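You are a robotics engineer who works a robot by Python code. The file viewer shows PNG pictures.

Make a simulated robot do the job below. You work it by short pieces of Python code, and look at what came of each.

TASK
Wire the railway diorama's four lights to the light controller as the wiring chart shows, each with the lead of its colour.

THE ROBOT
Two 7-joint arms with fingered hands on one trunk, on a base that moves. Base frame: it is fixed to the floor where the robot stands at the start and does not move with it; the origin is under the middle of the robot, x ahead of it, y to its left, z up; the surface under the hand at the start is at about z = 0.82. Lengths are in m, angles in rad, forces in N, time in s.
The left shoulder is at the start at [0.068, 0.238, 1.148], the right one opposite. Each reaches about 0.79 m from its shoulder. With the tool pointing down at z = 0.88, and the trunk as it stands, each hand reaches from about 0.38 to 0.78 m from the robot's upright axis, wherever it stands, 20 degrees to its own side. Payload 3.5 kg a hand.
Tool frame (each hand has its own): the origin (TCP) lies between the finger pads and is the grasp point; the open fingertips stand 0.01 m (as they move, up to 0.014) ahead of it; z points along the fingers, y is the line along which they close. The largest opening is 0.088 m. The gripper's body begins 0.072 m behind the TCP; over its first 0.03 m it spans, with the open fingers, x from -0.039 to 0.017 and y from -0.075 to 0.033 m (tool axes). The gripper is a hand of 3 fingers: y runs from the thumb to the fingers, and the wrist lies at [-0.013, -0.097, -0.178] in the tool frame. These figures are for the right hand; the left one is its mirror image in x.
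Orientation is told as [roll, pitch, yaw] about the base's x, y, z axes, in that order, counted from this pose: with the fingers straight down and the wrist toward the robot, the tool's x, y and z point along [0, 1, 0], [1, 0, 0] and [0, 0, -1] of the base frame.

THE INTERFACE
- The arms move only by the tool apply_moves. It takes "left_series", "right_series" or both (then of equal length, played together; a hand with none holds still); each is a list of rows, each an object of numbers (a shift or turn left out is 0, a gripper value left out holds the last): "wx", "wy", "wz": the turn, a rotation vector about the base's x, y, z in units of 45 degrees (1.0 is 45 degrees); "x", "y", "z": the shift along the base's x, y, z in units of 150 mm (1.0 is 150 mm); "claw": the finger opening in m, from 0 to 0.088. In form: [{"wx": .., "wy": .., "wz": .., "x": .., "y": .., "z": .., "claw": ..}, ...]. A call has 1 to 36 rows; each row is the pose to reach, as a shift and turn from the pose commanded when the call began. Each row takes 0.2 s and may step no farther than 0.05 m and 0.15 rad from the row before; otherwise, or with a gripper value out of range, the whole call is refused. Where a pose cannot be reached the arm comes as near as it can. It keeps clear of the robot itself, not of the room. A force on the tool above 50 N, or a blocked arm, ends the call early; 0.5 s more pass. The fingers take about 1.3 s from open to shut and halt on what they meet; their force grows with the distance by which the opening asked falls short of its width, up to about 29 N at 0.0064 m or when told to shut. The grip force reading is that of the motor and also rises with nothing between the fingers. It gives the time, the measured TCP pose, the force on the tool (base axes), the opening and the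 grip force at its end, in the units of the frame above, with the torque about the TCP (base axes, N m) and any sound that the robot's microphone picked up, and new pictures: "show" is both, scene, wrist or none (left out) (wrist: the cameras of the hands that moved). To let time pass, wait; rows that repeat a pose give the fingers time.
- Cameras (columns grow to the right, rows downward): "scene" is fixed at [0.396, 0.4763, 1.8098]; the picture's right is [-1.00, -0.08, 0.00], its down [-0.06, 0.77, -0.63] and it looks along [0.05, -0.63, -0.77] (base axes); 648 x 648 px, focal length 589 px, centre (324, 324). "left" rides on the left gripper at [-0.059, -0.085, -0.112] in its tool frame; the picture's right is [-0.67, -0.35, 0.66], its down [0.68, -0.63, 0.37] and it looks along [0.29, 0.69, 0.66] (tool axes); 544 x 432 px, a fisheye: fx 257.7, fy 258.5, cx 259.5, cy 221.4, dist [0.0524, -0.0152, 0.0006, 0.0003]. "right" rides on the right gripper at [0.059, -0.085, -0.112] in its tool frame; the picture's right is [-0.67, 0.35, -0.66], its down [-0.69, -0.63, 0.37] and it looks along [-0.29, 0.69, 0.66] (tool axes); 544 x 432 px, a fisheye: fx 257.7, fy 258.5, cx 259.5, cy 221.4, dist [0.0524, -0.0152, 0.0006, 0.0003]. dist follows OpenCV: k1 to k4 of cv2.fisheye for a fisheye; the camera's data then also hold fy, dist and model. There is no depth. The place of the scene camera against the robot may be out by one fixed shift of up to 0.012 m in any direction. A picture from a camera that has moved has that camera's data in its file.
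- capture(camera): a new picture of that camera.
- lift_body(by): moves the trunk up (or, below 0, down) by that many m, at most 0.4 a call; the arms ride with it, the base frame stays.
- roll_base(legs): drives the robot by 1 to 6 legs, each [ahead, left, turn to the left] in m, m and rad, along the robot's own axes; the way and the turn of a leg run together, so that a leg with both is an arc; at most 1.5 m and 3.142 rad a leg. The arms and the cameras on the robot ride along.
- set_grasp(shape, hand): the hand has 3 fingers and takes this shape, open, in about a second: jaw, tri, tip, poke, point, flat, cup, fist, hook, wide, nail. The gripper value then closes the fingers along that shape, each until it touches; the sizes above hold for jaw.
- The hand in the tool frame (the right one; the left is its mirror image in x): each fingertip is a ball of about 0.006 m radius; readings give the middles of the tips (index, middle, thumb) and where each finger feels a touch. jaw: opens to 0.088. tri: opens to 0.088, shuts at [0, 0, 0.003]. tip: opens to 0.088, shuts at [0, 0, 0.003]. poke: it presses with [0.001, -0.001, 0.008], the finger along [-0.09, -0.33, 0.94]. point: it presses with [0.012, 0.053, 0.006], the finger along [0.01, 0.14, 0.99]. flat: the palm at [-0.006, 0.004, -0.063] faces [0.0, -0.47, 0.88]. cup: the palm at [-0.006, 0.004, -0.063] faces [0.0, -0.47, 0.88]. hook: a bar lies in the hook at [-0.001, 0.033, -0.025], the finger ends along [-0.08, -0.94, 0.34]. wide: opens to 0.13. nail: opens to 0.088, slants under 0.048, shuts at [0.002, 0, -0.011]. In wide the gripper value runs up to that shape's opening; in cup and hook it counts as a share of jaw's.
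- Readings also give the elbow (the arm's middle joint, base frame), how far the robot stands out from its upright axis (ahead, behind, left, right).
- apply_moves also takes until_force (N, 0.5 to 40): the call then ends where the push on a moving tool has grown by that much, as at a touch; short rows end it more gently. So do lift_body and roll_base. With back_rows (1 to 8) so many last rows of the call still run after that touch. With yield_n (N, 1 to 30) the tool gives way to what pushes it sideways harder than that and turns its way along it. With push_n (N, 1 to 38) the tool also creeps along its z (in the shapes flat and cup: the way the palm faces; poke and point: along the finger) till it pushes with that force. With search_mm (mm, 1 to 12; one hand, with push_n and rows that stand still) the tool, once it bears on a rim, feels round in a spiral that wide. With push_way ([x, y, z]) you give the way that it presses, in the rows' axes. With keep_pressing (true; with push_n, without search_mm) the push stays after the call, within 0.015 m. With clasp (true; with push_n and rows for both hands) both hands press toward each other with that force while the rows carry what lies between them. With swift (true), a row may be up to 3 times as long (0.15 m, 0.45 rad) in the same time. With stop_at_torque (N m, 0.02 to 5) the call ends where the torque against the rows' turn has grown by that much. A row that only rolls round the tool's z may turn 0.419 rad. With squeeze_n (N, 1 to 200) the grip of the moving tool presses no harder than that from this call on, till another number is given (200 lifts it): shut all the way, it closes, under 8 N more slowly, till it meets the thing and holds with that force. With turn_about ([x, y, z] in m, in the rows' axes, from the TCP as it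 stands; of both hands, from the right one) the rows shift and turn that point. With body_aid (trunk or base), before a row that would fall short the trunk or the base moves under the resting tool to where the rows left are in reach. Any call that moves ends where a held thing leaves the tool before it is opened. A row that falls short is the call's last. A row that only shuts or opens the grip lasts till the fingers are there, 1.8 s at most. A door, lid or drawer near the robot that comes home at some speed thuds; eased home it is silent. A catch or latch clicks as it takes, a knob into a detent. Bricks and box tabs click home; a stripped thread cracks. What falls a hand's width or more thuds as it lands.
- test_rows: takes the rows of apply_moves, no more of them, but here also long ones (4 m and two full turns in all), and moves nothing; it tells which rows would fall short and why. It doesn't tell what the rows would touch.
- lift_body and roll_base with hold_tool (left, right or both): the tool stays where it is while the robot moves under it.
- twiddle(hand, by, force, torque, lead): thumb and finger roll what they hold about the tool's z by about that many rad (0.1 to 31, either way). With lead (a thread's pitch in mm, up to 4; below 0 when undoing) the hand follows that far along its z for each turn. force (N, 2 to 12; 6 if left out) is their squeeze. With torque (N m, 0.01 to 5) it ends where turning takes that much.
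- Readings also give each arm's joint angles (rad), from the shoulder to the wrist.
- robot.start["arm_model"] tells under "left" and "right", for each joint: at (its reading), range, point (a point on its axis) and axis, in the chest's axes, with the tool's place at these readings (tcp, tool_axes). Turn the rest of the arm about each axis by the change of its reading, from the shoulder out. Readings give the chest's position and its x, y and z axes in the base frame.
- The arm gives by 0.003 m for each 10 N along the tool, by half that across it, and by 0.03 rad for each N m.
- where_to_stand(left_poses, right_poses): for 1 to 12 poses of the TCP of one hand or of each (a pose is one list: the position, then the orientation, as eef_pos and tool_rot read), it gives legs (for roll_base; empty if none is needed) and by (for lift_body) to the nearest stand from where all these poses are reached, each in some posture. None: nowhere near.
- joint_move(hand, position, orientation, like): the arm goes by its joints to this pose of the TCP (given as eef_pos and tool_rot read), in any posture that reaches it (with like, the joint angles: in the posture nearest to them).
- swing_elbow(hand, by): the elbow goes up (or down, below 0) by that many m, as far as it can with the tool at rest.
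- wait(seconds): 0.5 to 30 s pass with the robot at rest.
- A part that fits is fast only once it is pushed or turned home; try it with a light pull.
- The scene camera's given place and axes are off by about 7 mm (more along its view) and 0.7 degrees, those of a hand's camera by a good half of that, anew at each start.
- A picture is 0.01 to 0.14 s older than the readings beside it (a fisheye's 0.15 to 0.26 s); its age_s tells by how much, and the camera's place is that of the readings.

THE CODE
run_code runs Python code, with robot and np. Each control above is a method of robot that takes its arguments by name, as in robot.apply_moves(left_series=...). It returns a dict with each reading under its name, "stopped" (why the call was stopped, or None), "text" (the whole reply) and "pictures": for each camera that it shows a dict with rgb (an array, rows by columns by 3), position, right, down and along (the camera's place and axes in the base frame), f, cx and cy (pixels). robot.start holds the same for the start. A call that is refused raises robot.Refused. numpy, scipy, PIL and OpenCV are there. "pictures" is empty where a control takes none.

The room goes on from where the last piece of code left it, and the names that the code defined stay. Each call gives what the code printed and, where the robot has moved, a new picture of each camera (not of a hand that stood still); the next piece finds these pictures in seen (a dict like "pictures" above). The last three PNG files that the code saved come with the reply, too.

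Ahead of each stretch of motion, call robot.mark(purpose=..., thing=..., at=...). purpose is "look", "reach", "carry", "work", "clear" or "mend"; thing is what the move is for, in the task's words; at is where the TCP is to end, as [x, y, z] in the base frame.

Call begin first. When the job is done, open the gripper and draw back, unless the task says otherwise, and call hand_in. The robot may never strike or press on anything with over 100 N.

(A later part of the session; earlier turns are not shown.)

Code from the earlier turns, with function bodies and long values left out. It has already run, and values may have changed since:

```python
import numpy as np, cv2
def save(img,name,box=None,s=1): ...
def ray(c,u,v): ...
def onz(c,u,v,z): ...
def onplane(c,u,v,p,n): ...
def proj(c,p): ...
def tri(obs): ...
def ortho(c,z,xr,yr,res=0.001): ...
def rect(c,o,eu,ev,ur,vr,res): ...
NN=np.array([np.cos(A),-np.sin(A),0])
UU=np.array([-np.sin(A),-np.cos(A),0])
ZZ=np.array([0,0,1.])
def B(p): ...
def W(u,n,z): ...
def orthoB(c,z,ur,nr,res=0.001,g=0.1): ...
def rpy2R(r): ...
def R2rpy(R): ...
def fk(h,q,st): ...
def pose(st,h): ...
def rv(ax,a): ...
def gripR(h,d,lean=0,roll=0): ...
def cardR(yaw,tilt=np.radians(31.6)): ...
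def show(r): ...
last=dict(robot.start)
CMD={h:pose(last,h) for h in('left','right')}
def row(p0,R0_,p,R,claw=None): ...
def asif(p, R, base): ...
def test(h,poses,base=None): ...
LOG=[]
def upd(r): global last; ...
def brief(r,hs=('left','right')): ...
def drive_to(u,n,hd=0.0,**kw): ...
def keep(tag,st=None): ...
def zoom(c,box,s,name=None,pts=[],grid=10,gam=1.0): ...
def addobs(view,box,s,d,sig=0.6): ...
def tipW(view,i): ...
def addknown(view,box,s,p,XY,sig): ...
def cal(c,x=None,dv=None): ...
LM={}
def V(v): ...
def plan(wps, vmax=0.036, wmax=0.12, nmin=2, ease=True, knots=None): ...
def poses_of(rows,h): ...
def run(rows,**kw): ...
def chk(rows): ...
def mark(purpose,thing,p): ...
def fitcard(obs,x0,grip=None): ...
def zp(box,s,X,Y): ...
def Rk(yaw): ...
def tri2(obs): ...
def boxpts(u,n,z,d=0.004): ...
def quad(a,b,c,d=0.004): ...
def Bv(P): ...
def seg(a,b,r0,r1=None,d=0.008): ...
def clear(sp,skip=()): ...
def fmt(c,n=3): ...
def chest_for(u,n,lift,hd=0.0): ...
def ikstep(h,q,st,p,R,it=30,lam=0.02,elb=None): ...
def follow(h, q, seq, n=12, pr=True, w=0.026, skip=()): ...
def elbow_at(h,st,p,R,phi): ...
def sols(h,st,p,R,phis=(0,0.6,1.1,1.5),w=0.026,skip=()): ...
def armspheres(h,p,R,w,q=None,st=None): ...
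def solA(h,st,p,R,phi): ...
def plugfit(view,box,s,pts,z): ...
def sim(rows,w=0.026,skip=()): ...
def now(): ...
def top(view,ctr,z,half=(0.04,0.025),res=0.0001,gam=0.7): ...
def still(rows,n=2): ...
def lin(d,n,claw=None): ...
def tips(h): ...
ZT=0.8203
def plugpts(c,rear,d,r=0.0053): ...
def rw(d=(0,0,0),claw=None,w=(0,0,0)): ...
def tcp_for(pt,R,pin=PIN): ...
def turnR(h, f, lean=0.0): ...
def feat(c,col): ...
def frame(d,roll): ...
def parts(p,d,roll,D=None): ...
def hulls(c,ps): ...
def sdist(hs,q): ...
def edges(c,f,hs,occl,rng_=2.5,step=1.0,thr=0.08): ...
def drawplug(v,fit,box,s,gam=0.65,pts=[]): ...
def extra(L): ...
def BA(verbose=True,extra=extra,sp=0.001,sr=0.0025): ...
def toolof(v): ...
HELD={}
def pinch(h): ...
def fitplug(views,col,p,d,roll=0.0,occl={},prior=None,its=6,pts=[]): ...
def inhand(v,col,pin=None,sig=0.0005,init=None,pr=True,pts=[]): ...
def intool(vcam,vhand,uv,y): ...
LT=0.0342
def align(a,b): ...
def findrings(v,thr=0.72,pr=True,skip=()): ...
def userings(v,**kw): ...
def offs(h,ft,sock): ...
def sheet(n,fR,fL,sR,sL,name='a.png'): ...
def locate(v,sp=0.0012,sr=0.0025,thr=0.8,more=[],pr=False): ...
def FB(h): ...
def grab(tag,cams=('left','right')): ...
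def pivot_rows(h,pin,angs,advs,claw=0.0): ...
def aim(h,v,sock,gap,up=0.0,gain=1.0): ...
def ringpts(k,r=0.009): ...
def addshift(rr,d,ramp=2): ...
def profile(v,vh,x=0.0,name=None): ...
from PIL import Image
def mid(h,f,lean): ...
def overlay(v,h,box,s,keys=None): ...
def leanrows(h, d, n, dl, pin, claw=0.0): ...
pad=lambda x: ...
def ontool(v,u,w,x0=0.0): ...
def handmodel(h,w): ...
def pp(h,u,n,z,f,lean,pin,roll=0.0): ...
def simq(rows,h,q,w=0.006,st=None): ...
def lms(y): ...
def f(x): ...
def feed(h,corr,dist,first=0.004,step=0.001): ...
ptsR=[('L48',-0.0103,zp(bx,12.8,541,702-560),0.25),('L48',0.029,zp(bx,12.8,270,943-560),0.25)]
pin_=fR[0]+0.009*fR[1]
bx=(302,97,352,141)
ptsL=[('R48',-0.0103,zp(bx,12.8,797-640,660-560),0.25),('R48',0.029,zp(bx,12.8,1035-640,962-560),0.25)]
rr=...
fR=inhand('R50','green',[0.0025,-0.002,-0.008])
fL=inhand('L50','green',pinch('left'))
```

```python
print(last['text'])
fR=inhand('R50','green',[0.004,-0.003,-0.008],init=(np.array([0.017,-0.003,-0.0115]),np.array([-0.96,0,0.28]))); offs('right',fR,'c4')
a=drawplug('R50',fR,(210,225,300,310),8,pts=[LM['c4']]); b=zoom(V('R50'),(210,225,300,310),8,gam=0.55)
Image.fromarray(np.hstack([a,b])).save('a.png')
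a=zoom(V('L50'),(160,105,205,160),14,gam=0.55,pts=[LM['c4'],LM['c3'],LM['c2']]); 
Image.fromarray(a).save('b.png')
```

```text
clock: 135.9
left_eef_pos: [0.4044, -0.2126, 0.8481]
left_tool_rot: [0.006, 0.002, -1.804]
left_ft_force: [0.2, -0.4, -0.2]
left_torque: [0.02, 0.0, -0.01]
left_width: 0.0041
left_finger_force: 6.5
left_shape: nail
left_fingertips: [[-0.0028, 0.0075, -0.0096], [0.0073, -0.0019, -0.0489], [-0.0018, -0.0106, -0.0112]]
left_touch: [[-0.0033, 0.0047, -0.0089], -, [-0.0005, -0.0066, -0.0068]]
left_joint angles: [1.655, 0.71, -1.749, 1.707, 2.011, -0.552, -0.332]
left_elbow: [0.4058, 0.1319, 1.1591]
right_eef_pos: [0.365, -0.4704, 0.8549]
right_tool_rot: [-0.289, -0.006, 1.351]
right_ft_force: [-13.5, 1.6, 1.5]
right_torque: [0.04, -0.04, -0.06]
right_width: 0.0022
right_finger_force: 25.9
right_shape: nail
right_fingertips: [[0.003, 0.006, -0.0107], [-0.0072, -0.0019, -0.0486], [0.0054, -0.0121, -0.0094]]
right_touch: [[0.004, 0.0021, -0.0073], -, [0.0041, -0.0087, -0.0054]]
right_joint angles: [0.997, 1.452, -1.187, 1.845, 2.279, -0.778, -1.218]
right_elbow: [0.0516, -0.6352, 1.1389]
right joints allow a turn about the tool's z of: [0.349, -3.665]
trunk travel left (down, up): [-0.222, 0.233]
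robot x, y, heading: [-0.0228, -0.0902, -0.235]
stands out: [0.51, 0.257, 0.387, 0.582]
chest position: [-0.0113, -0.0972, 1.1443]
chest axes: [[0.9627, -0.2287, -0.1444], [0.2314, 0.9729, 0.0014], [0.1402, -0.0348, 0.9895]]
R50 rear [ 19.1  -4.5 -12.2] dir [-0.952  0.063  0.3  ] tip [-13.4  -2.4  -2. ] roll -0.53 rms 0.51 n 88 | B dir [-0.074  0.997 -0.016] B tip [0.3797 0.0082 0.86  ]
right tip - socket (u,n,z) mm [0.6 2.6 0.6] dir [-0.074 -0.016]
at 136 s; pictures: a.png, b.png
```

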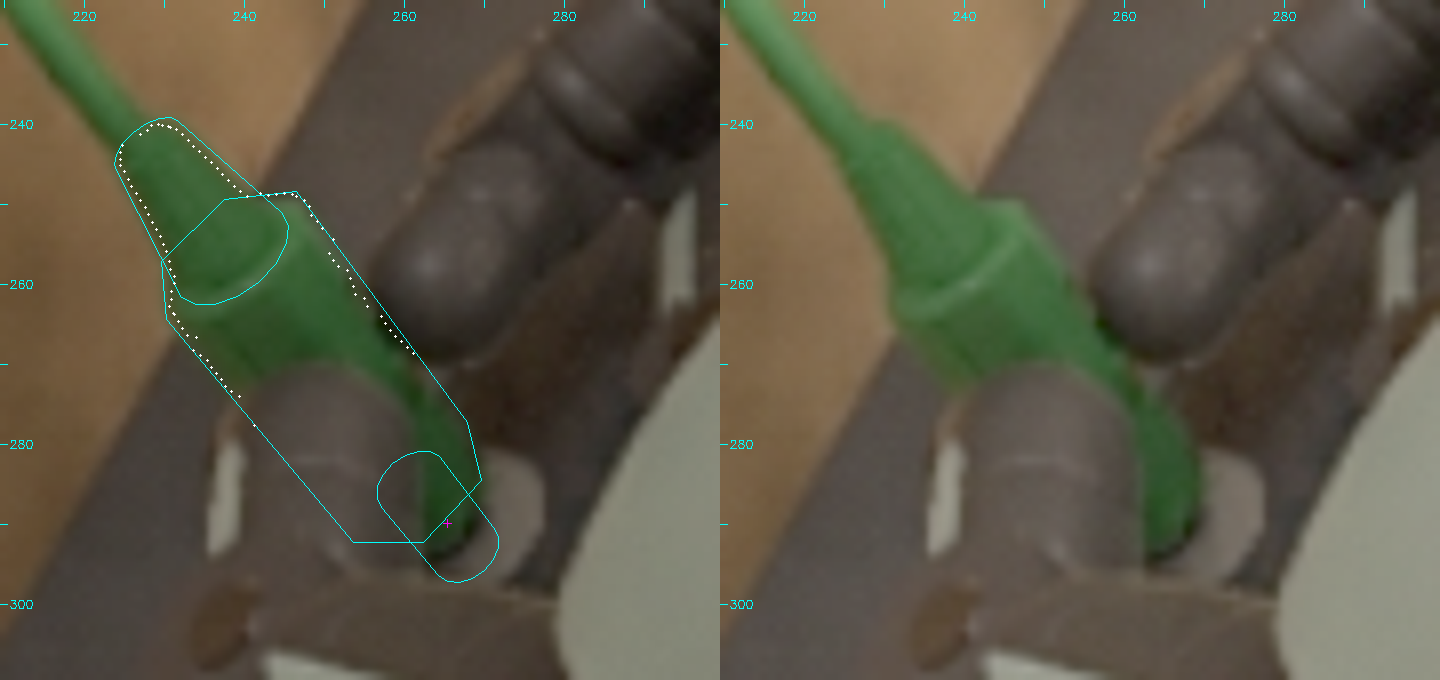

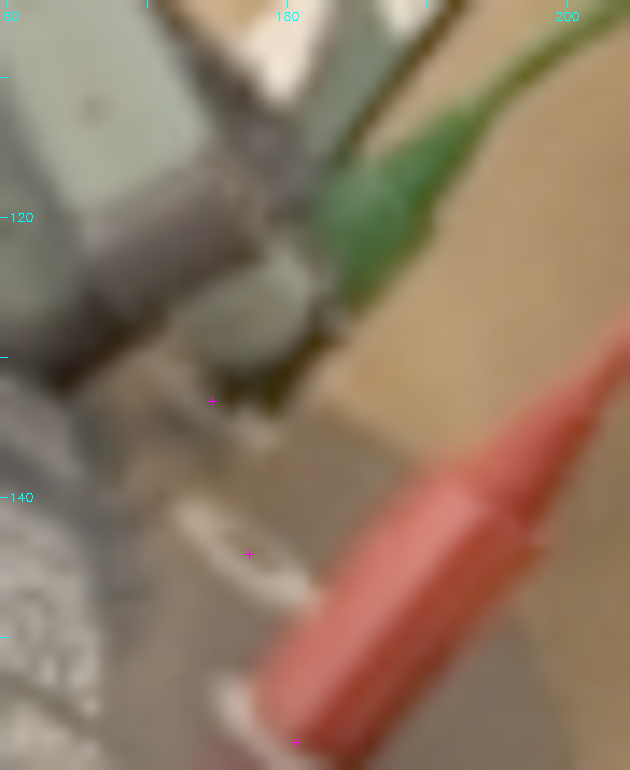

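```python
rr=pivot_rows('right',[0.003,-0.002,-0.0085],[0.01,0.02,0.03,0.04,0.05,0.05],[0.0003,0.001,0.002,0.003,0.004,0.005])
addshift(rr,0.0007*UU+0.0007*ZZ)
r=run({'right_series':rr},until_force=6,squeeze_n=29); tips('right'); print(FB('right'))
grab('51')
locate('L51',pr=False); locate('R51',pr=False)
a=zoom(V('R51'),(210,225,300,310),8,gam=0.55,pts=[LM['c4']]); b=zoom(V('L51'),(160,105,205,160),12.37,gam=0.55,pts=[LM['c4'],LM['c4']-0.0252*NN,LM['c2'],LM['c2']-0.0252*NN]); 
Image.fromarray(np.hstack([a,b[:680]])).save('a.png')
```

```text
t 137.6 stopped: stopped in row 6 (right hand): the force on the tool changed by as much as was asked; the commanded pose now lies on the row's line, as far along as the tool got | base [ 0.096  -0.4695] -0.003 chest [-0.009, -0.098, 1.1448]
  right B [ 0.3771 -0.0012  0.8577] rot [-0.344, -0.005, 1.354] F [-4.5, -0.1, 1.0] T [0.02, -0.04, 0.06] w 0.0007 g 29.1 elb [ 0.6115 -0.2792  1.1376] q [0.972, 1.471, -1.169, 1.873, 2.241, -0.723, -1.25]
  >> right joints allow a turn about the tool's z of: [0.349, -3.665]
  >> heard: snap
  >> stopped in row 6 (right hand): the force on the tool changed by as much as was asked; the commanded pose now lies on the row's line, as far along as the tool got
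   right tips [[0.003, 0.006, -0.0107], [-0.0067, -0.0017, -0.0501], [0.0054, -0.0121, -0.0094]] touch [[0.0028, 0.0025, -0.0075], [-0.0142, 0.0198, -0.0237], [0.0025, -0.0072, -0.0043]]
[ 1.1 -4.4  1. ]
L51 ['d2', 'c1', 'c3'] dv [ 0.9  2.1  0.3 -0.8  0.2 -1. ] res [-0.   0.   0.1  0.2 -0.  -0.3]
R51 ['d4', 'c1'] dv [ 0.7 -1.1  0.   2.4 -0.4 -1.1] res [ 0.5  0.  -0.2  0. ]
at 138 s; pictures: scene, right, a.png
```

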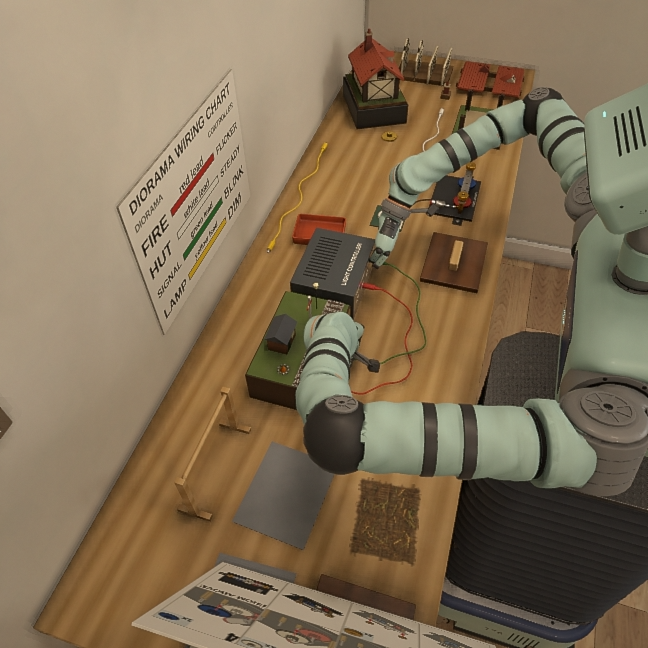

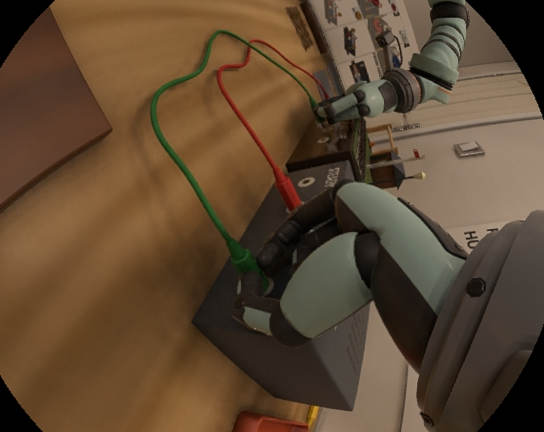

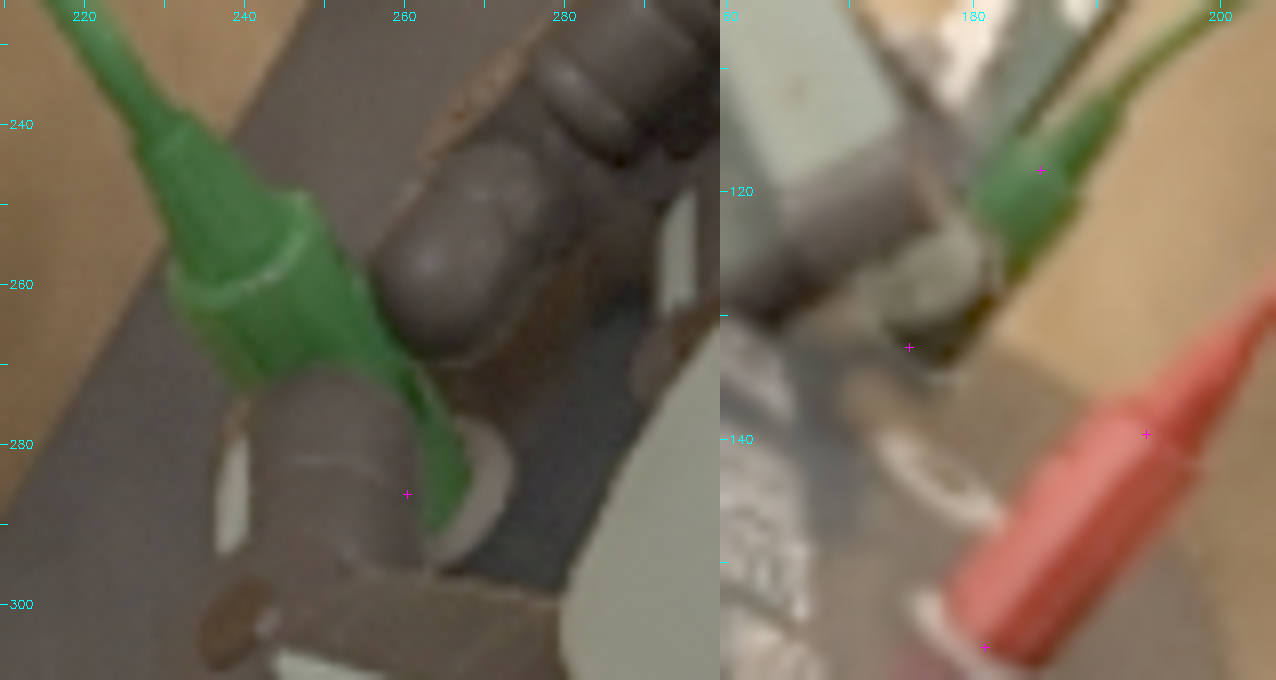

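```python
r=run({'right_series':lin(-0.004*NN-0.0005*ZZ,4,claw=0.0)}); tips('right'); print(FB('right'))
grab('52')
locate('L52',pr=False); locate('R52',pr=False)
a=zoom(V('R52'),(210,225,300,310),8,gam=0.55,pts=[LM['c4']]); b=zoom(V('L52'),(160,105,205,160),12.37,gam=0.55,pts=[LM['c4'],LM['c4']-0.0252*NN,LM['c2'],LM['c2']-0.0252*NN]); 
Image.fromarray(np.hstack([a,b[:680]])).save('a.png')
```

```text
t 138.8 stopped: None | base [ 0.096  -0.4696] -0.003 chest [-0.0059, -0.0979, 1.1445]
  right B [ 0.3773 -0.0022  0.8552] rot [-0.344, -0.005, 1.353] F [3.0, -1.9, 2.1] T [0.02, 0.0, -0.01] w 0.0001 g 29.2 elb [ 0.6129 -0.2769  1.14  ] q [0.967, 1.478, -1.168, 1.885, 2.238, -0.714, -1.25]
  >> right joints allow a turn about the tool's z of: [0.349, -3.665]
   right tips [[0.0031, 0.0049, -0.0102], [-0.0067, -0.0017, -0.0501], [0.0039, -0.0116, -0.0101]] touch [[0.0014, 0.0018, -0.0058], None, [0.0018, -0.0078, -0.0058]]
[1.2 3.4 2.1]
L52 ['d2', 'c1', 'c3'] dv [-0.2  1.3  0.7 -0.8  0.1 -1.4] res [-0.   0.   0.   0.  -0.  -0.1]
R52 ['d4', 'c1'] dv [ 0.7 -0.8 -0.1  1.3 -0.3 -1.3] res [ 0.2  0.  -0.1  0. ]
at 139 s; pictures: scene, a.png
```

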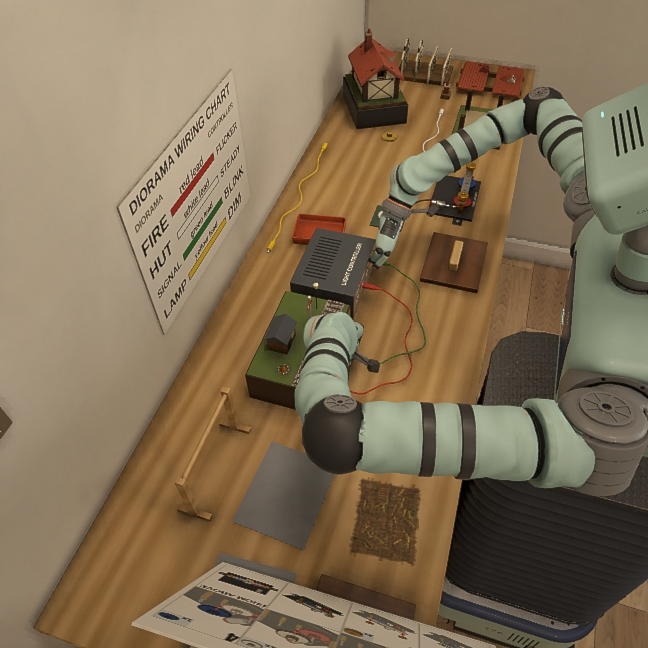

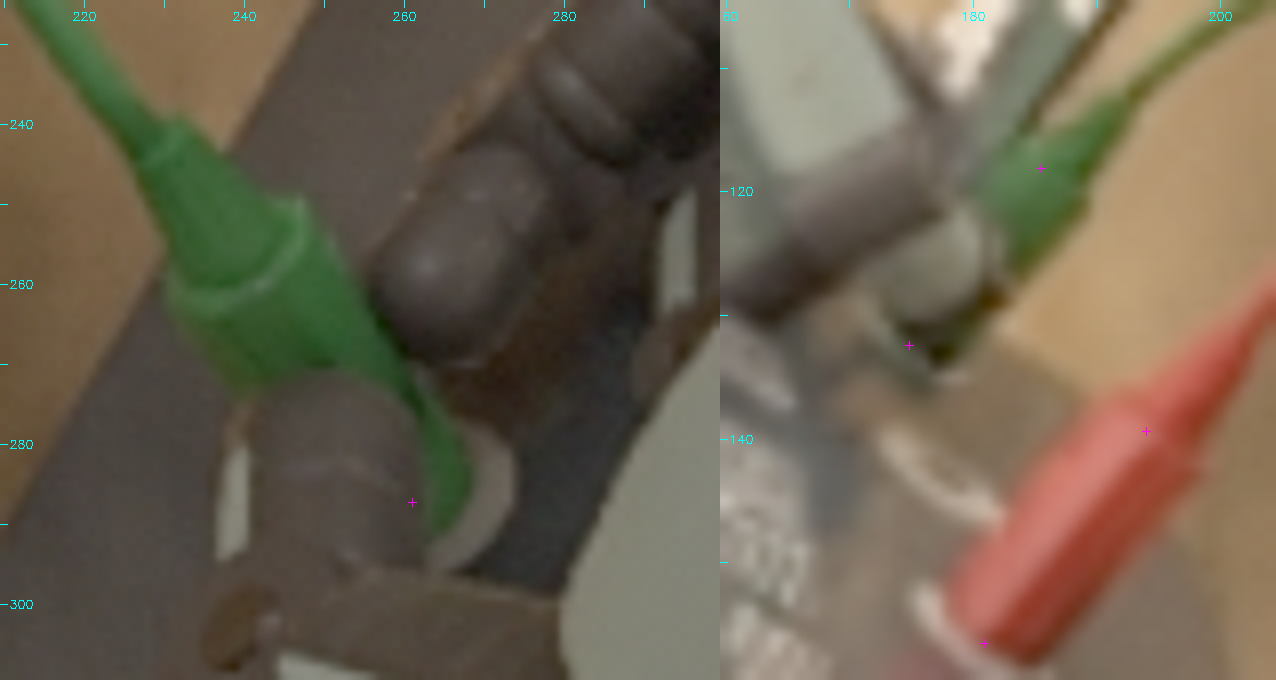

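```python
fL=inhand('L52','green',pinch('left')); offs('left',fL,'d3')
u,w=proj(V('R52'),fL[0]+0.017*fL[1]); bx=(int(u)-28,int(w)-26,int(u)+22,int(w)+28); print(bx)
a=zoom(V('R52'),bx,14,gam=0.55,pts=[LM['d3'],LM['d4'],LM['d2']]); b=drawplug('R52',fL,bx,14,gam=0.55)
Image.fromarray(np.hstack([a,b])).save('a.png')
Image.fromarray(drawplug('L52',fL,(210,220,310,370),6,gam=0.55,pts=[LM['d3'],LM['d2']])).save('b.png')
```

```text
L52 rear [-10.3  -3.9  -5.4] dir [ 0.995  0.077 -0.066] tip [23.7 -1.3 -7.7] roll 1.16 rms 0.38 n 102 | B dir [0.079 0.994 0.071] B tip [ 0.114  -0.0002  0.8578]
left tip - socket (u,n,z) mm [ 0.2 -4.9 -1.6] dir [0.079 0.071]
(292, 89, 342, 143)
at 139 s; pictures: a.png, b.png
```

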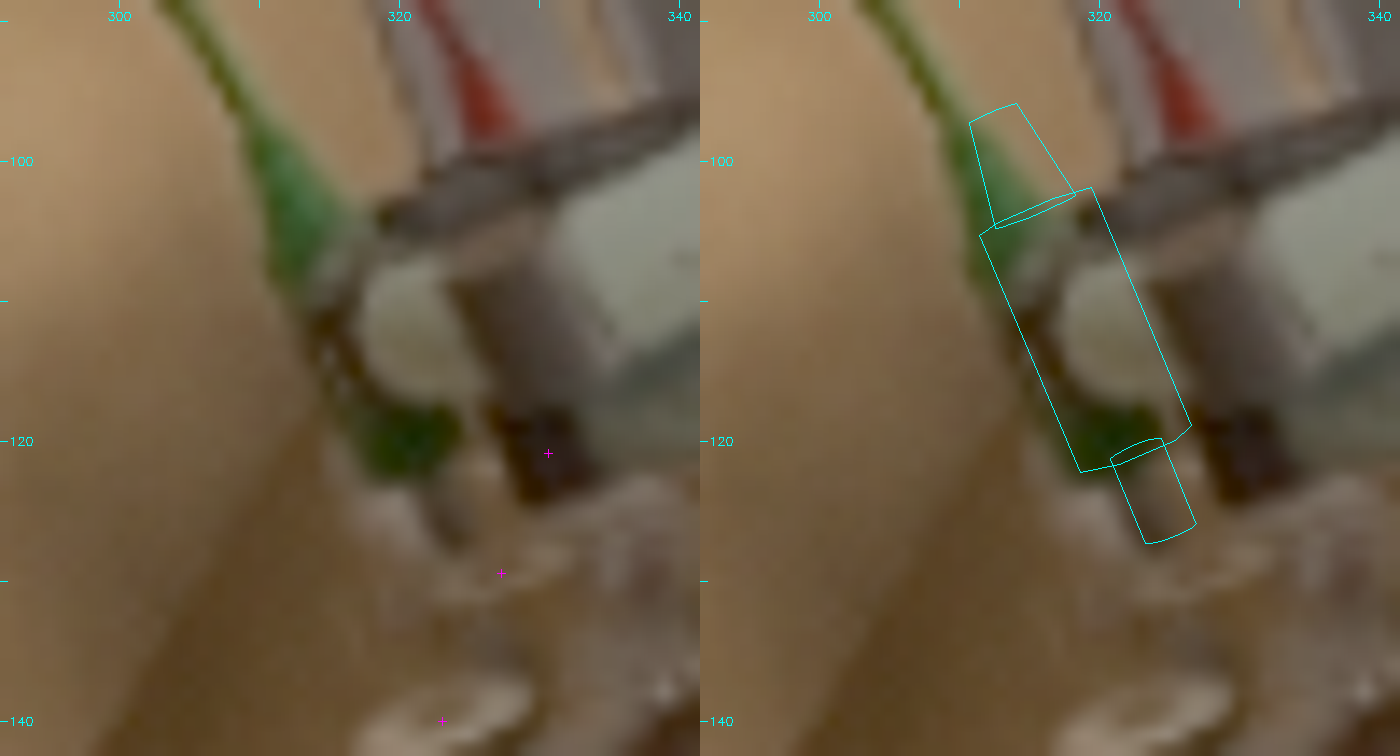

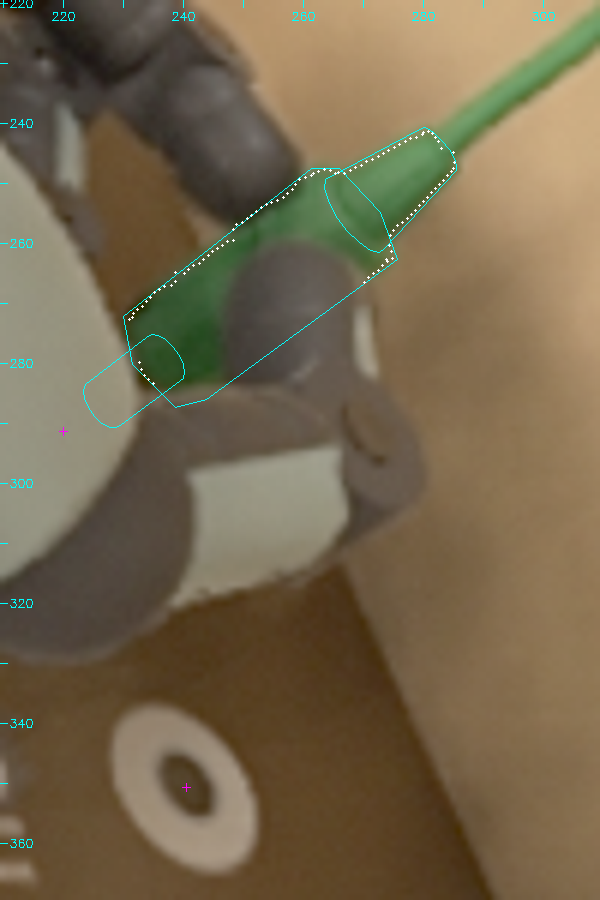

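```python
ptsL=[('R52',-0.0103,zp(bx,14,258,122),0.25),('R52',0.029,zp(bx,14,450,497),0.25)]
fL=inhand('L52','green',pinch('left'),sig=0.002,pts=ptsL); offs('left',fL,'d3')
pin_=fL[0]+0.008*fL[1]; print('pinch - axis',np.round((B(pin_)-B(LM['d3']))*1000,1))
a=drawplug('R52',fL,bx,14,gam=0.55); b=drawplug('L52',fL,(215,225,305,322),7.8,gam=0.55,pts=[LM['d3']])
Image.fromarray(np.hstack([a,b[:756]])).save('a.png')
```

```text
L52 rear [-9.4 -2.1 -3.2] dir [ 0.99   0.038 -0.135] tip [24.5 -0.8 -7.8] roll 0.70 rms 0.56 n 107 | B dir [0.04  0.989 0.14 ] B tip [0.1146 0.0005 0.8579]
left tip - socket (u,n,z) mm [ 0.7 -4.2 -1.5] dir [0.04 0.14]
pinch - axis [ -0.3 -30.1  -5.1]
at 139 s; pictures: a.png
```

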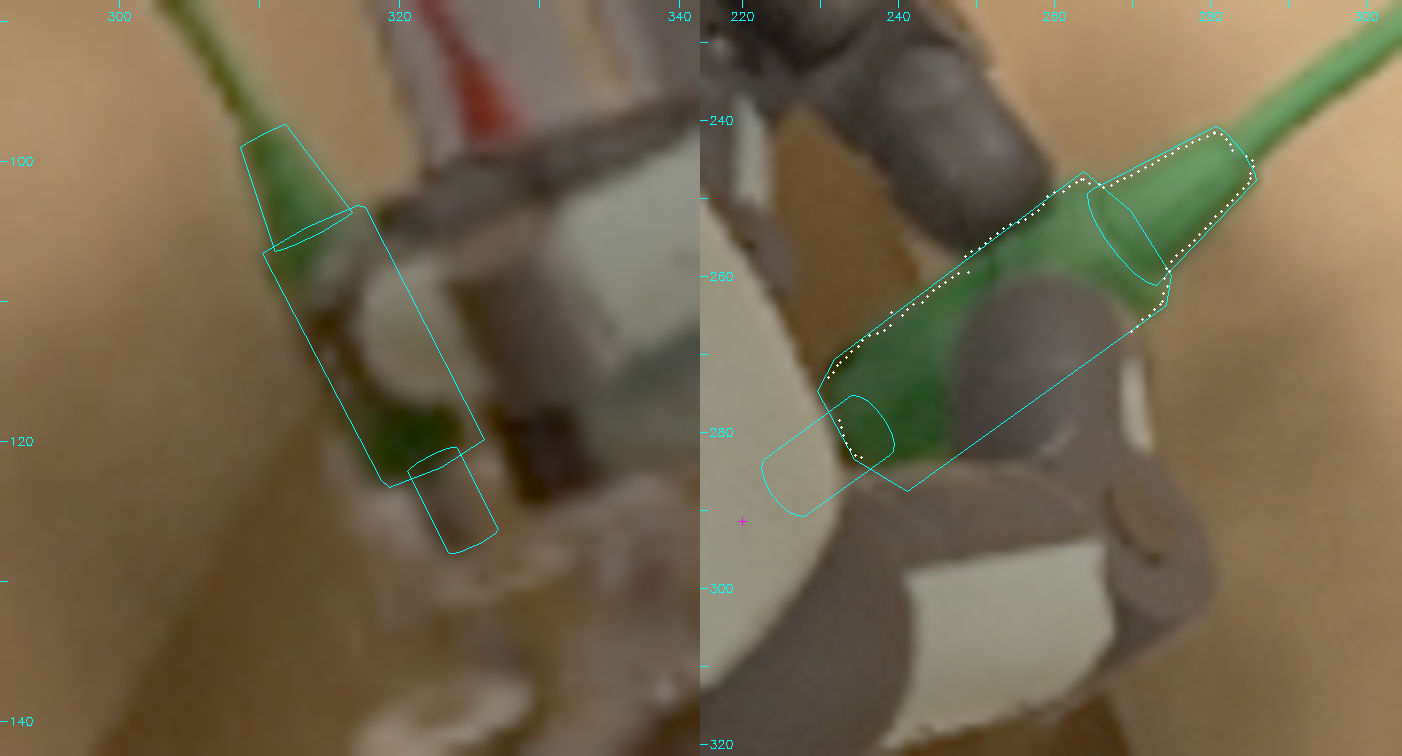

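```python
mark('work','green lead into SIGNAL',CMD['left'][0]+0.014*NN)
tipL=HELD['left'][0]+LT*HELD['left'][1]
rl=addshift(pivot_rows('left',tipL,[-0.015,-0.03,-0.04,-0.04],[0.0004,0.0008,0.0012,0.0012]),-0.0005*UU+0.0017*ZZ)
rr=[rw(-0.0005*NN,0.008),rw(-0.002*NN,0.016),rw(-0.004*NN,0.022),rw(-0.005*NN,0.022)]
r=run({'left_series':rl,'right_series':rr},squeeze_n=14); tips('left'); tips('right')
grab('53')
locate('L53',pr=False); locate('R53',pr=False)
fL=inhand('L53','green',pinch('left'),init=HELD['left']); offs('left',fL,'d3')
u,w=proj(V('R53'),fL[0]+0.017*fL[1]); bx=(int(u)-28,int(w)-26,int(u)+22,int(w)+28); print(bx)
a=zoom(V('R53'),bx,14,gam=0.55,pts=[LM['d3'],LM['d4'],LM['d2']]); b=drawplug('R53',fL,bx,14,gam=0.55)
Image.fromarray(np.hstack([a,b])).save('a.png')
```

```text
t 140.5 stopped: None | base [ 0.0961 -0.4697] -0.003 chest [-0.0089, -0.0972, 1.1433]
  left B [ 0.1166 -0.0225  0.8516] rot [-0.033, 0.0, -1.804] F [0.3, -0.1, 0.3] T [0.0, 0.0, 0.0] w 0.0041 g 6.5 elb [-0.2229 -0.1024  1.1566] q [1.634, 0.71, -1.712, 1.681, 2.091, -0.611, -0.37]
  right B [ 0.3769 -0.0096  0.8553] rot [-0.34, -0.002, 1.355] F [0.5, -0.4, -0.2] T [0.0, -0.01, 0.0] w 0.0245 g 0.1 elb [ 0.6167 -0.2802  1.1431] q [0.955, 1.491, -1.168, 1.906, 2.229, -0.702, -1.25]
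  >> left joints allow a turn about the tool's z of: [4.014, -0.175]
  >> right joints allow a turn about the tool's z of: [0.349, -3.665]
   left tips [[-0.0028, 0.0075, -0.0096], [0.0073, -0.0019, -0.0489], [-0.0018, -0.0106, -0.0112]] touch [[-0.0033, 0.0035, -0.0093], None, [-0.0011, -0.0071, -0.0069]]
   right tips [[0.0014, 0.017, -0.0107], [-0.0065, -0.003, -0.0422], [0.0026, -0.0193, -0.0107]] touch None
L53 ['d2', 'c1', 'c3'] dv [ 0.3  2.6  0.3  0.4 -0.1 -0.9] res [-0.   0.1 -0.  -0.1  0.   0.1]
R53 ['d4', 'c1'] dv [ 0.8 -1.3 -0.4  1.1 -0.2 -1.5] res [ 0.2  0.  -0.2  0. ]
L53 rear [-10.8  -2.9  -7.5] dir [ 0.994  0.098 -0.041] tip [23.2  0.4 -8.9] roll 0.19 rms 0.38 n 104 | B dir [0.1   0.995 0.008] B tip [0.1144 0.0007 0.86  ]
left tip - socket (u,n,z) mm [ 0.6 -4.   0.6] dir [0.1   0.008]
(297, 93, 347, 147)
at 140 s; pictures: scene, right, left, a.png
```

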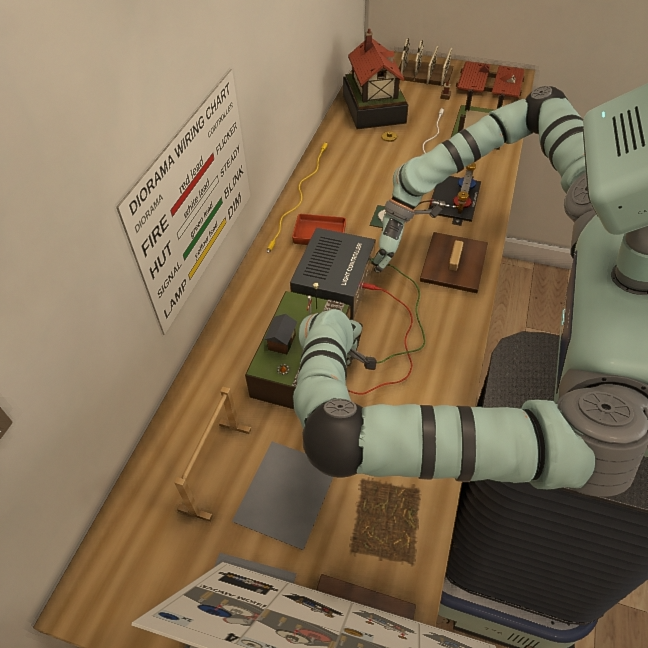

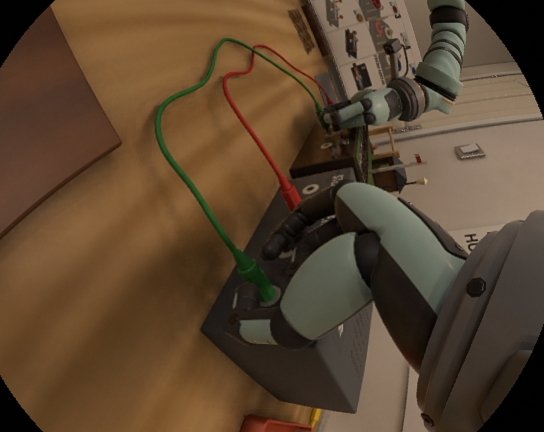

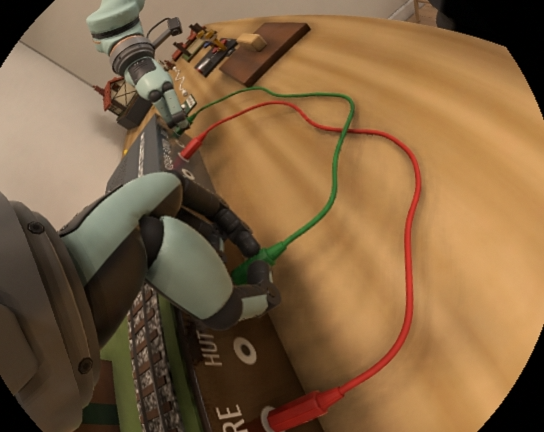

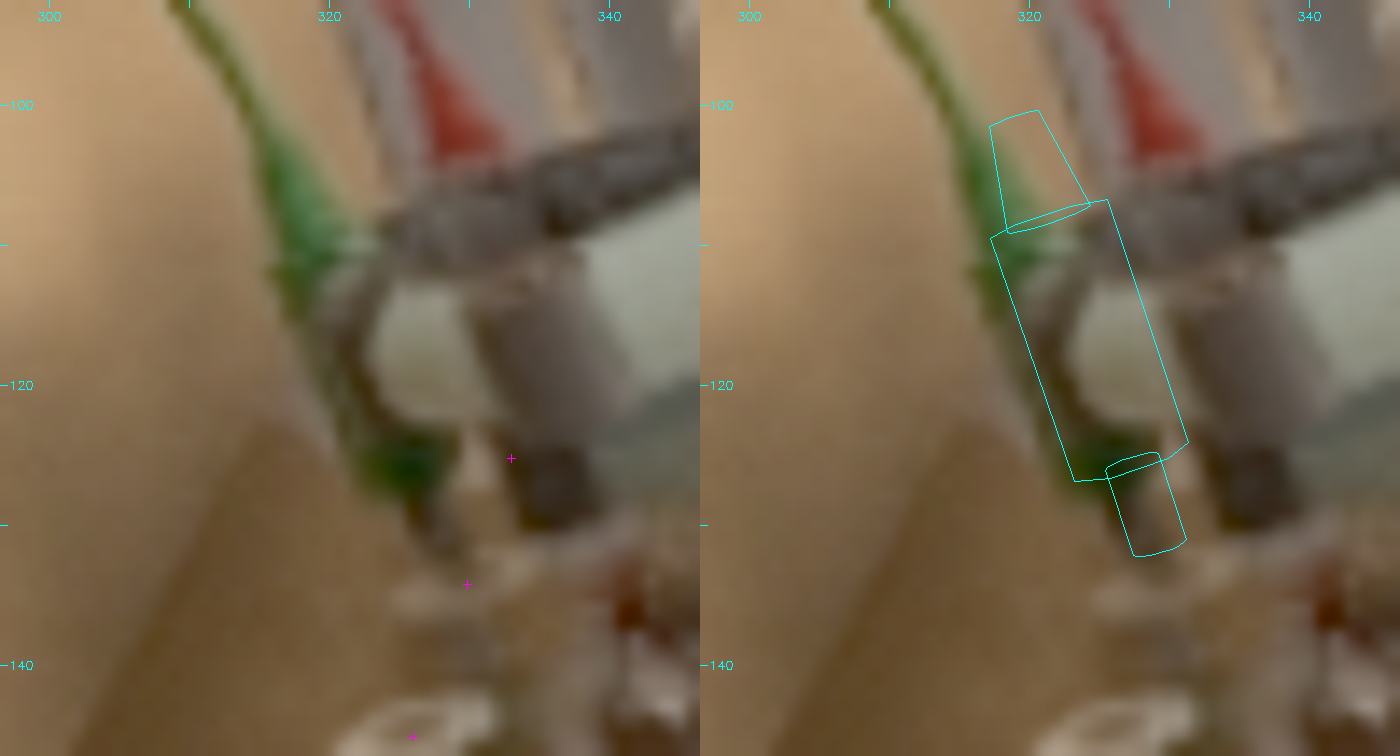

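```python
r=run(feed('left',np.zeros(3),0.009,first=0.002),until_force=4,squeeze_n=12); tips('left'); print(FB('left'))
grab('54')
locate('L54',pr=False); locate('R54',pr=False)
fL=inhand('L54','green',pinch('left'),init=HELD['left']); offs('left',fL,'d3')
u,w=proj(V('R54'),fL[0]+0.017*fL[1]); bx=(int(u)-28,int(w)-26,int(u)+22,int(w)+28); print(bx)
a=zoom(V('R54'),bx,14,gam=0.55,pts=[LM['d3'],LM['d4'],LM['d3']-0.0252*NN,LM['d3']-0.043*NN]); b=drawplug('L54',fL,(215,225,305,322),7.8,gam=0.55,pts=[LM['d3']])
Image.fromarray(np.hstack([a,b[:756]])).save('a.png')
```

```text
t 142.0 stopped: stopped in row 6 (left hand): the held thing left the tool; the commanded pose is now the measured one | base [ 0.096  -0.4696] -0.003 chest [-0.0088, -0.0972, 1.1433]
  left B [ 0.1163 -0.0196  0.8513] rot [-0.031, 0.0, -1.804] F [0.6, 0.7, -0.2] T [-0.01, 0.01, 0.01] w 0.0 g 5.0 elb [-0.2211 -0.1036  1.1529] q [1.627, 0.71, -1.702, 1.667, 2.103, -0.625, -0.382]
  >> left joints allow a turn about the tool's z of: [4.014, -0.175]
  >> stopped in row 6 (left hand): the held thing left the tool; the commanded pose is now the measured one
   left tips [[-0.0029, 0.004, -0.0089], [0.0068, -0.0024, -0.0396], [-0.0016, -0.0057, -0.0119]] touch None
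[-0.8  0.4 -0.2]
L54 ['d2', 'c1', 'c3'] dv [-1.1  1.6  0.1 -0.3  0.  -3.1] res [-0.   0.   0.2  0.  -0.1 -0.1]
R54 ['d4', 'c1'] dv [ 0.9 -0.9 -0.5  0.3 -0.  -1.4] res [ 0.1  0.1 -0.1 -0. ]
Traceback (most recent call last):
  File "code131", line 4, in <module>
    fL=inhand('L54','green',pinch('left'),init=HELD['left']); offs('left',fL,'d3')
                            ~~~~~^^^^^^^^
  File "code62", line 10, in pinch
    t=last[h+'_touch']; return (np.array(t[0])+np.array(t[2]))/2
      ~~~~^^^^^^^^^^^^
KeyError: 'left_touch'
at 142 s; pictures: scene, left
```

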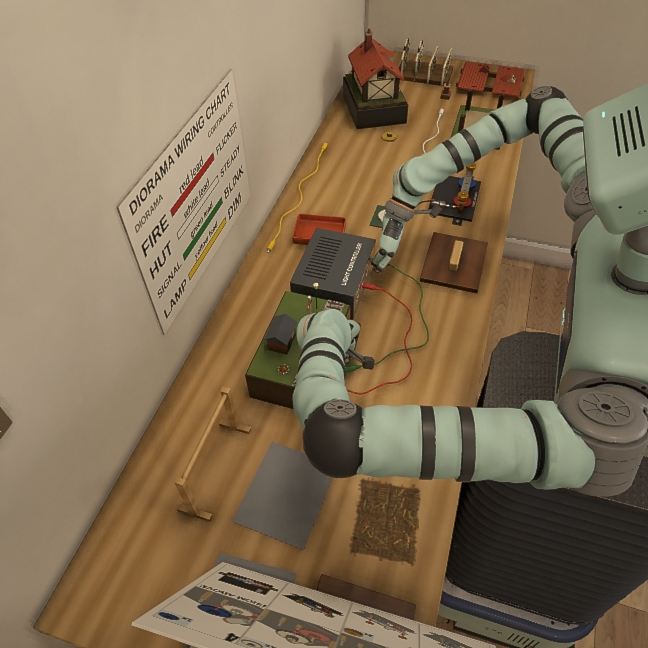

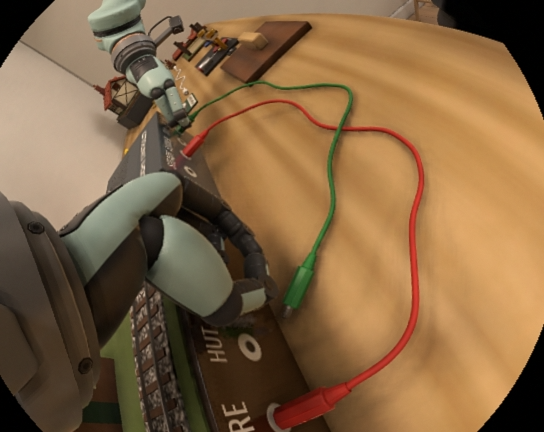

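```python
keep('55')
for t in LOG[-45:]:
    d={}
    for l in t.split('\n'):
        if ':' in l:
            k,v=l.split(':',1); d[k]=v.strip()
    print(d['clock'],'L',d['left_width'],d['left_finger_force'],d.get('left_touch'),'| R',d['right_width'],d['right_finger_force'],d.get('right_touch'))
a=top('L54',(0.105,-0.03),ZT+0.005,half=(0.05,0.05),res=0.00015)
b=top('S55',(0.105,-0.03),ZT+0.005,half=(0.05,0.05),res=0.00015)
Image.fromarray(np.hstack([a,b])).save('a.png')
zoom(V('R54'),(280,90,350,170),10,'b.png',gam=0.6)
```

```text
49.3 L 0.0226 0.2 [[-0.0078, 0.0167, 0.0097], -, -] | R 0.0218 0.1 [[0.0082, 0.0171, 0.0093], -, -]
50.7 L 0.0104 17.6 [[-0.006, 0.0063, 0.0033], [0.0075, 0.0066, 0.0046], [-0.002, -0.0023, 0.0025]] | R 0.0125 4.7 [[0.0054, 0.0058, 0.0051], [-0.0052, 0.0031, 0.006], -]
54.9 L 0.0214 0.1 None | R 0.0197 0.1 None
60.7 L 0.0271 1.8 None | R 0.0249 7.9 None
62.5 L 0.0216 0.1 None | R 0.022 0.0 None
64.0 L 0.0223 0.0 [[-0.0047, 0.0144, -0.0038], -, -] | R 0.022 0.1 None
65.0 L 0.0226 0.0 [[-0.005, 0.0134, -0.005], -, -] | R 0.0218 0.0 [[0.0037, 0.021, -0.0052], -, -]
66.5 L 0.0087 4.8 [[-0.004, 0.0057, -0.0078], -, [-0.0017, -0.0064, -0.0109]] | R 0.0066 4.9 [[0.0019, 0.0041, -0.0078], -, [0.0014, -0.0079, -0.0089]]
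67.9 L 0.0066 14.8 [[-0.0021, 0.0055, -0.0099], -, [-0.002, -0.0073, -0.0124]] | R 0.0047 14.2 [[0.0009, 0.0025, -0.0089], -, [0.0013, -0.0083, -0.0077]]
70.9 L 0.0058 14.1 [[-0.0025, 0.0036, -0.0092], -, [-0.0031, -0.0066, -0.0111]] | R 0.0041 13.5 [[0.0025, 0.0034, -0.0092], -, [0.0008, -0.008, -0.0079]]
77.2 L 0.0061 14.2 [[-0.0017, 0.0042, -0.0091], -, [-0.0021, -0.006, -0.011]] | R 0.0039 13.7 [[0.0038, 0.0038, -0.0104], -, [0.001, -0.0067, -0.008]]
79.2 L 0.0061 14.1 [[-0.0025, 0.0032, -0.0081], -, [-0.002, -0.0071, -0.0104]] | R 0.0039 13.5 [[0.0025, 0.0036, -0.0097], -, [0.0011, -0.007, -0.0078]]
81.0 L 0.006 14.5 [[-0.0022, 0.0043, -0.0102], -, [-0.0017, -0.0076, -0.0111]] | R 0.0039 13.9 [[0.0021, 0.0035, -0.0097], -, [0.0011, -0.0068, -0.0079]]
83.5 L 0.006 14.3 [[-0.0021, 0.0044, -0.0092], -, [-0.0021, -0.0068, -0.0111]] | R 0.0039 13.5 [[0.002, 0.0043, -0.0085], [-0.0115, 0.0245, -0.0404], [0.0017, -0.0067, -0.0075]]
85.5 L 0.0059 13.8 [[-0.0069, 0.0036, -0.0106], -, [-0.0033, -0.0072, -0.0113]] | R 0.0038 8.2 [[0.0008, 0.0037, -0.007], -, [0.0009, -0.0069, -0.0064]]
87.8 L 0.0055 14.1 [[-0.0044, 0.0038, -0.0106], -, [-0.004, -0.0075, -0.0103]] | R 0.0017 26.0 [[0.0007, 0.0038, -0.0062], -, [0.0001, -0.0065, -0.0066]]
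88.9 L 0.0056 14.1 [[-0.0028, 0.0039, -0.0091], -, [-0.0031, -0.0071, -0.0109]] | R 0.0016 26.1 [[0.0003, 0.0043, -0.0054], -, [-0.0001, -0.0068, -0.0062]]
90.2 L 0.0056 13.7 [[-0.0035, 0.0044, -0.009], -, [-0.0029, -0.007, -0.0093]] | R 0.0005 26.0 [[-0.0002, 0.0047, -0.0046], -, [-0.0018, -0.0066, -0.0059]]
90.9 L 0.0057 13.9 [[-0.002, 0.0043, -0.0091], -, [-0.0031, -0.0066, -0.0101]] | R 0.0039 0.0 [-, -, [0.0014, -0.008, -0.0079]]
92.8 L 0.0062 6.2 [[-0.0033, 0.0036, -0.0108], -, [-0.0032, -0.0067, -0.0101]] | R 0.0215 0.0 None
95.3 L 0.0061 14.3 [[-0.0014, 0.0044, -0.0083], -, [-0.0022, -0.0074, -0.0087]] | R 0.0215 0.2 None
97.5 L 0.0063 14.4 [[-0.0023, 0.0041, -0.0087], -, [-0.002, -0.0068, -0.0105]] | R 0.0215 0.1 None
99.4 L 0.0065 9.3 [[-0.001, 0.004, -0.0076], -, [-0.0021, -0.0079, -0.0089]] | R 0.0215 0.1 None
101.5 L 0.0055 26.2 [[0.0005, 0.0031, -0.0068], -, [-0.0015, -0.0074, -0.0077]] | R 0.0215 0.1 None
102.8 L 0.0041 25.3 [[-0.0001, 0.0036, -0.006], -, [-0.0004, -0.0067, -0.0069]] | R 0.0215 0.1 None
104.7 L 0.0233 0.0 None | R 0.0222 0.0 None
109.1 L 0.0226 0.1 None | R 0.0222 0.1 None
111.0 L 0.0208 0.0 [[-0.0009, 0.0475, -0.0332], -, -] | R 0.0222 0.0 None
111.7 L 0.0241 0.1 [[-0.0013, 0.05, -0.034], -, -] | R 0.0222 0.0 None
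113.1 L 0.0194 0.0 None | R 0.0222 0.0 None
114.9 L 0.0198 0.0 [[-0.0038, 0.0122, -0.0043], -, -] | R 0.0233 0.1 None
116.0 L 0.0194 0.1 [[-0.0048, 0.0128, -0.0046], -, -] | R 0.0223 0.1 [[0.0046, 0.0146, -0.0052], -, -]
117.5 L 0.0089 5.2 [[-0.0037, 0.0082, -0.0078], -, [-0.0025, -0.0069, -0.0116]] | R 0.0091 4.7 [[0.0038, 0.0066, -0.0104], -, [0.0027, -0.0085, -0.011]]
118.7 L 0.0062 6.2 [[-0.0034, 0.0048, -0.0097], -, [-0.0029, -0.0067, -0.0109]] | R 0.0054 6.1 [[0.0028, 0.0041, -0.0099], -, [0.0019, -0.0074, -0.0103]]
119.9 L 0.0062 6.2 [[-0.0031, 0.0047, -0.0099], -, [-0.0032, -0.0069, -0.0112]] | R 0.0054 5.9 [[0.0024, 0.004, -0.0089], -, [0.0017, -0.0079, -0.0106]]
126.4 L 0.004 6.0 [[-0.003, 0.0036, -0.009], -, [-0.0025, -0.0067, -0.0079]] | R 0.0039 6.5 [[0.002, 0.0029, -0.0084], -, [0.0021, -0.0073, -0.0081]]
128.1 L 0.0039 6.2 [[-0.0036, 0.0045, -0.0096], -, [-0.0028, -0.0063, -0.0067]] | R 0.0039 6.2 [[0.002, 0.0037, -0.0081], -, [0.0021, -0.0081, -0.0081]]
130.7 L 0.0039 5.6 [[-0.0032, 0.0044, -0.0082], -, [-0.002, -0.007, -0.0068]] | R 0.0036 13.8 [[0.0013, 0.0028, -0.0066], -, [0.0013, -0.0086, -0.0056]]
132.2 L 0.004 5.8 [[-0.0023, 0.0038, -0.0082], -, [-0.0007, -0.0071, -0.0082]] | R 0.0046 9.2 [[0.0012, 0.0029, -0.0068], -, [0.0006, -0.0083, -0.0059]]
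133.5 L 0.0041 6.5 [[-0.0024, 0.0043, -0.0087], -, [-0.0013, -0.007, -0.0083]] | R 0.0042 12.2 [[0.0063, 0.0032, -0.0074], -, [0.0009, -0.0084, -0.0063]]
135.9 L 0.0041 6.5 [[-0.0033, 0.0047, -0.0089], -, [-0.0005, -0.0066, -0.0068]] | R 0.0022 25.9 [[0.004, 0.0021, -0.0073], -, [0.0041, -0.0087, -0.0054]]
137.6 L 0.0041 6.4 [[-0.0028, 0.004, -0.0095], -, [-0.0014, -0.0077, -0.0065]] | R 0.0007 29.1 [[0.0028, 0.0025, -0.0075], [-0.0142, 0.0198, -0.0237], [0.0025, -0.0072, -0.0043]]
138.8 L 0.0041 6.4 [[-0.0034, 0.0043, -0.0086], -, [-0.0009, -0.0067, -0.0067]] | R 0.0001 29.2 [[0.0014, 0.0018, -0.0058], -, [0.0018, -0.0078, -0.0058]]
140.5 L 0.0041 6.5 [[-0.0033, 0.0035, -0.0093], -, [-0.0011, -0.0071, -0.0069]] | R 0.0245 0.1 None
142.0 L 0.0 5.0 None | R 0.0228 0.0 None
at 142 s; pictures: a.png, b.png
```

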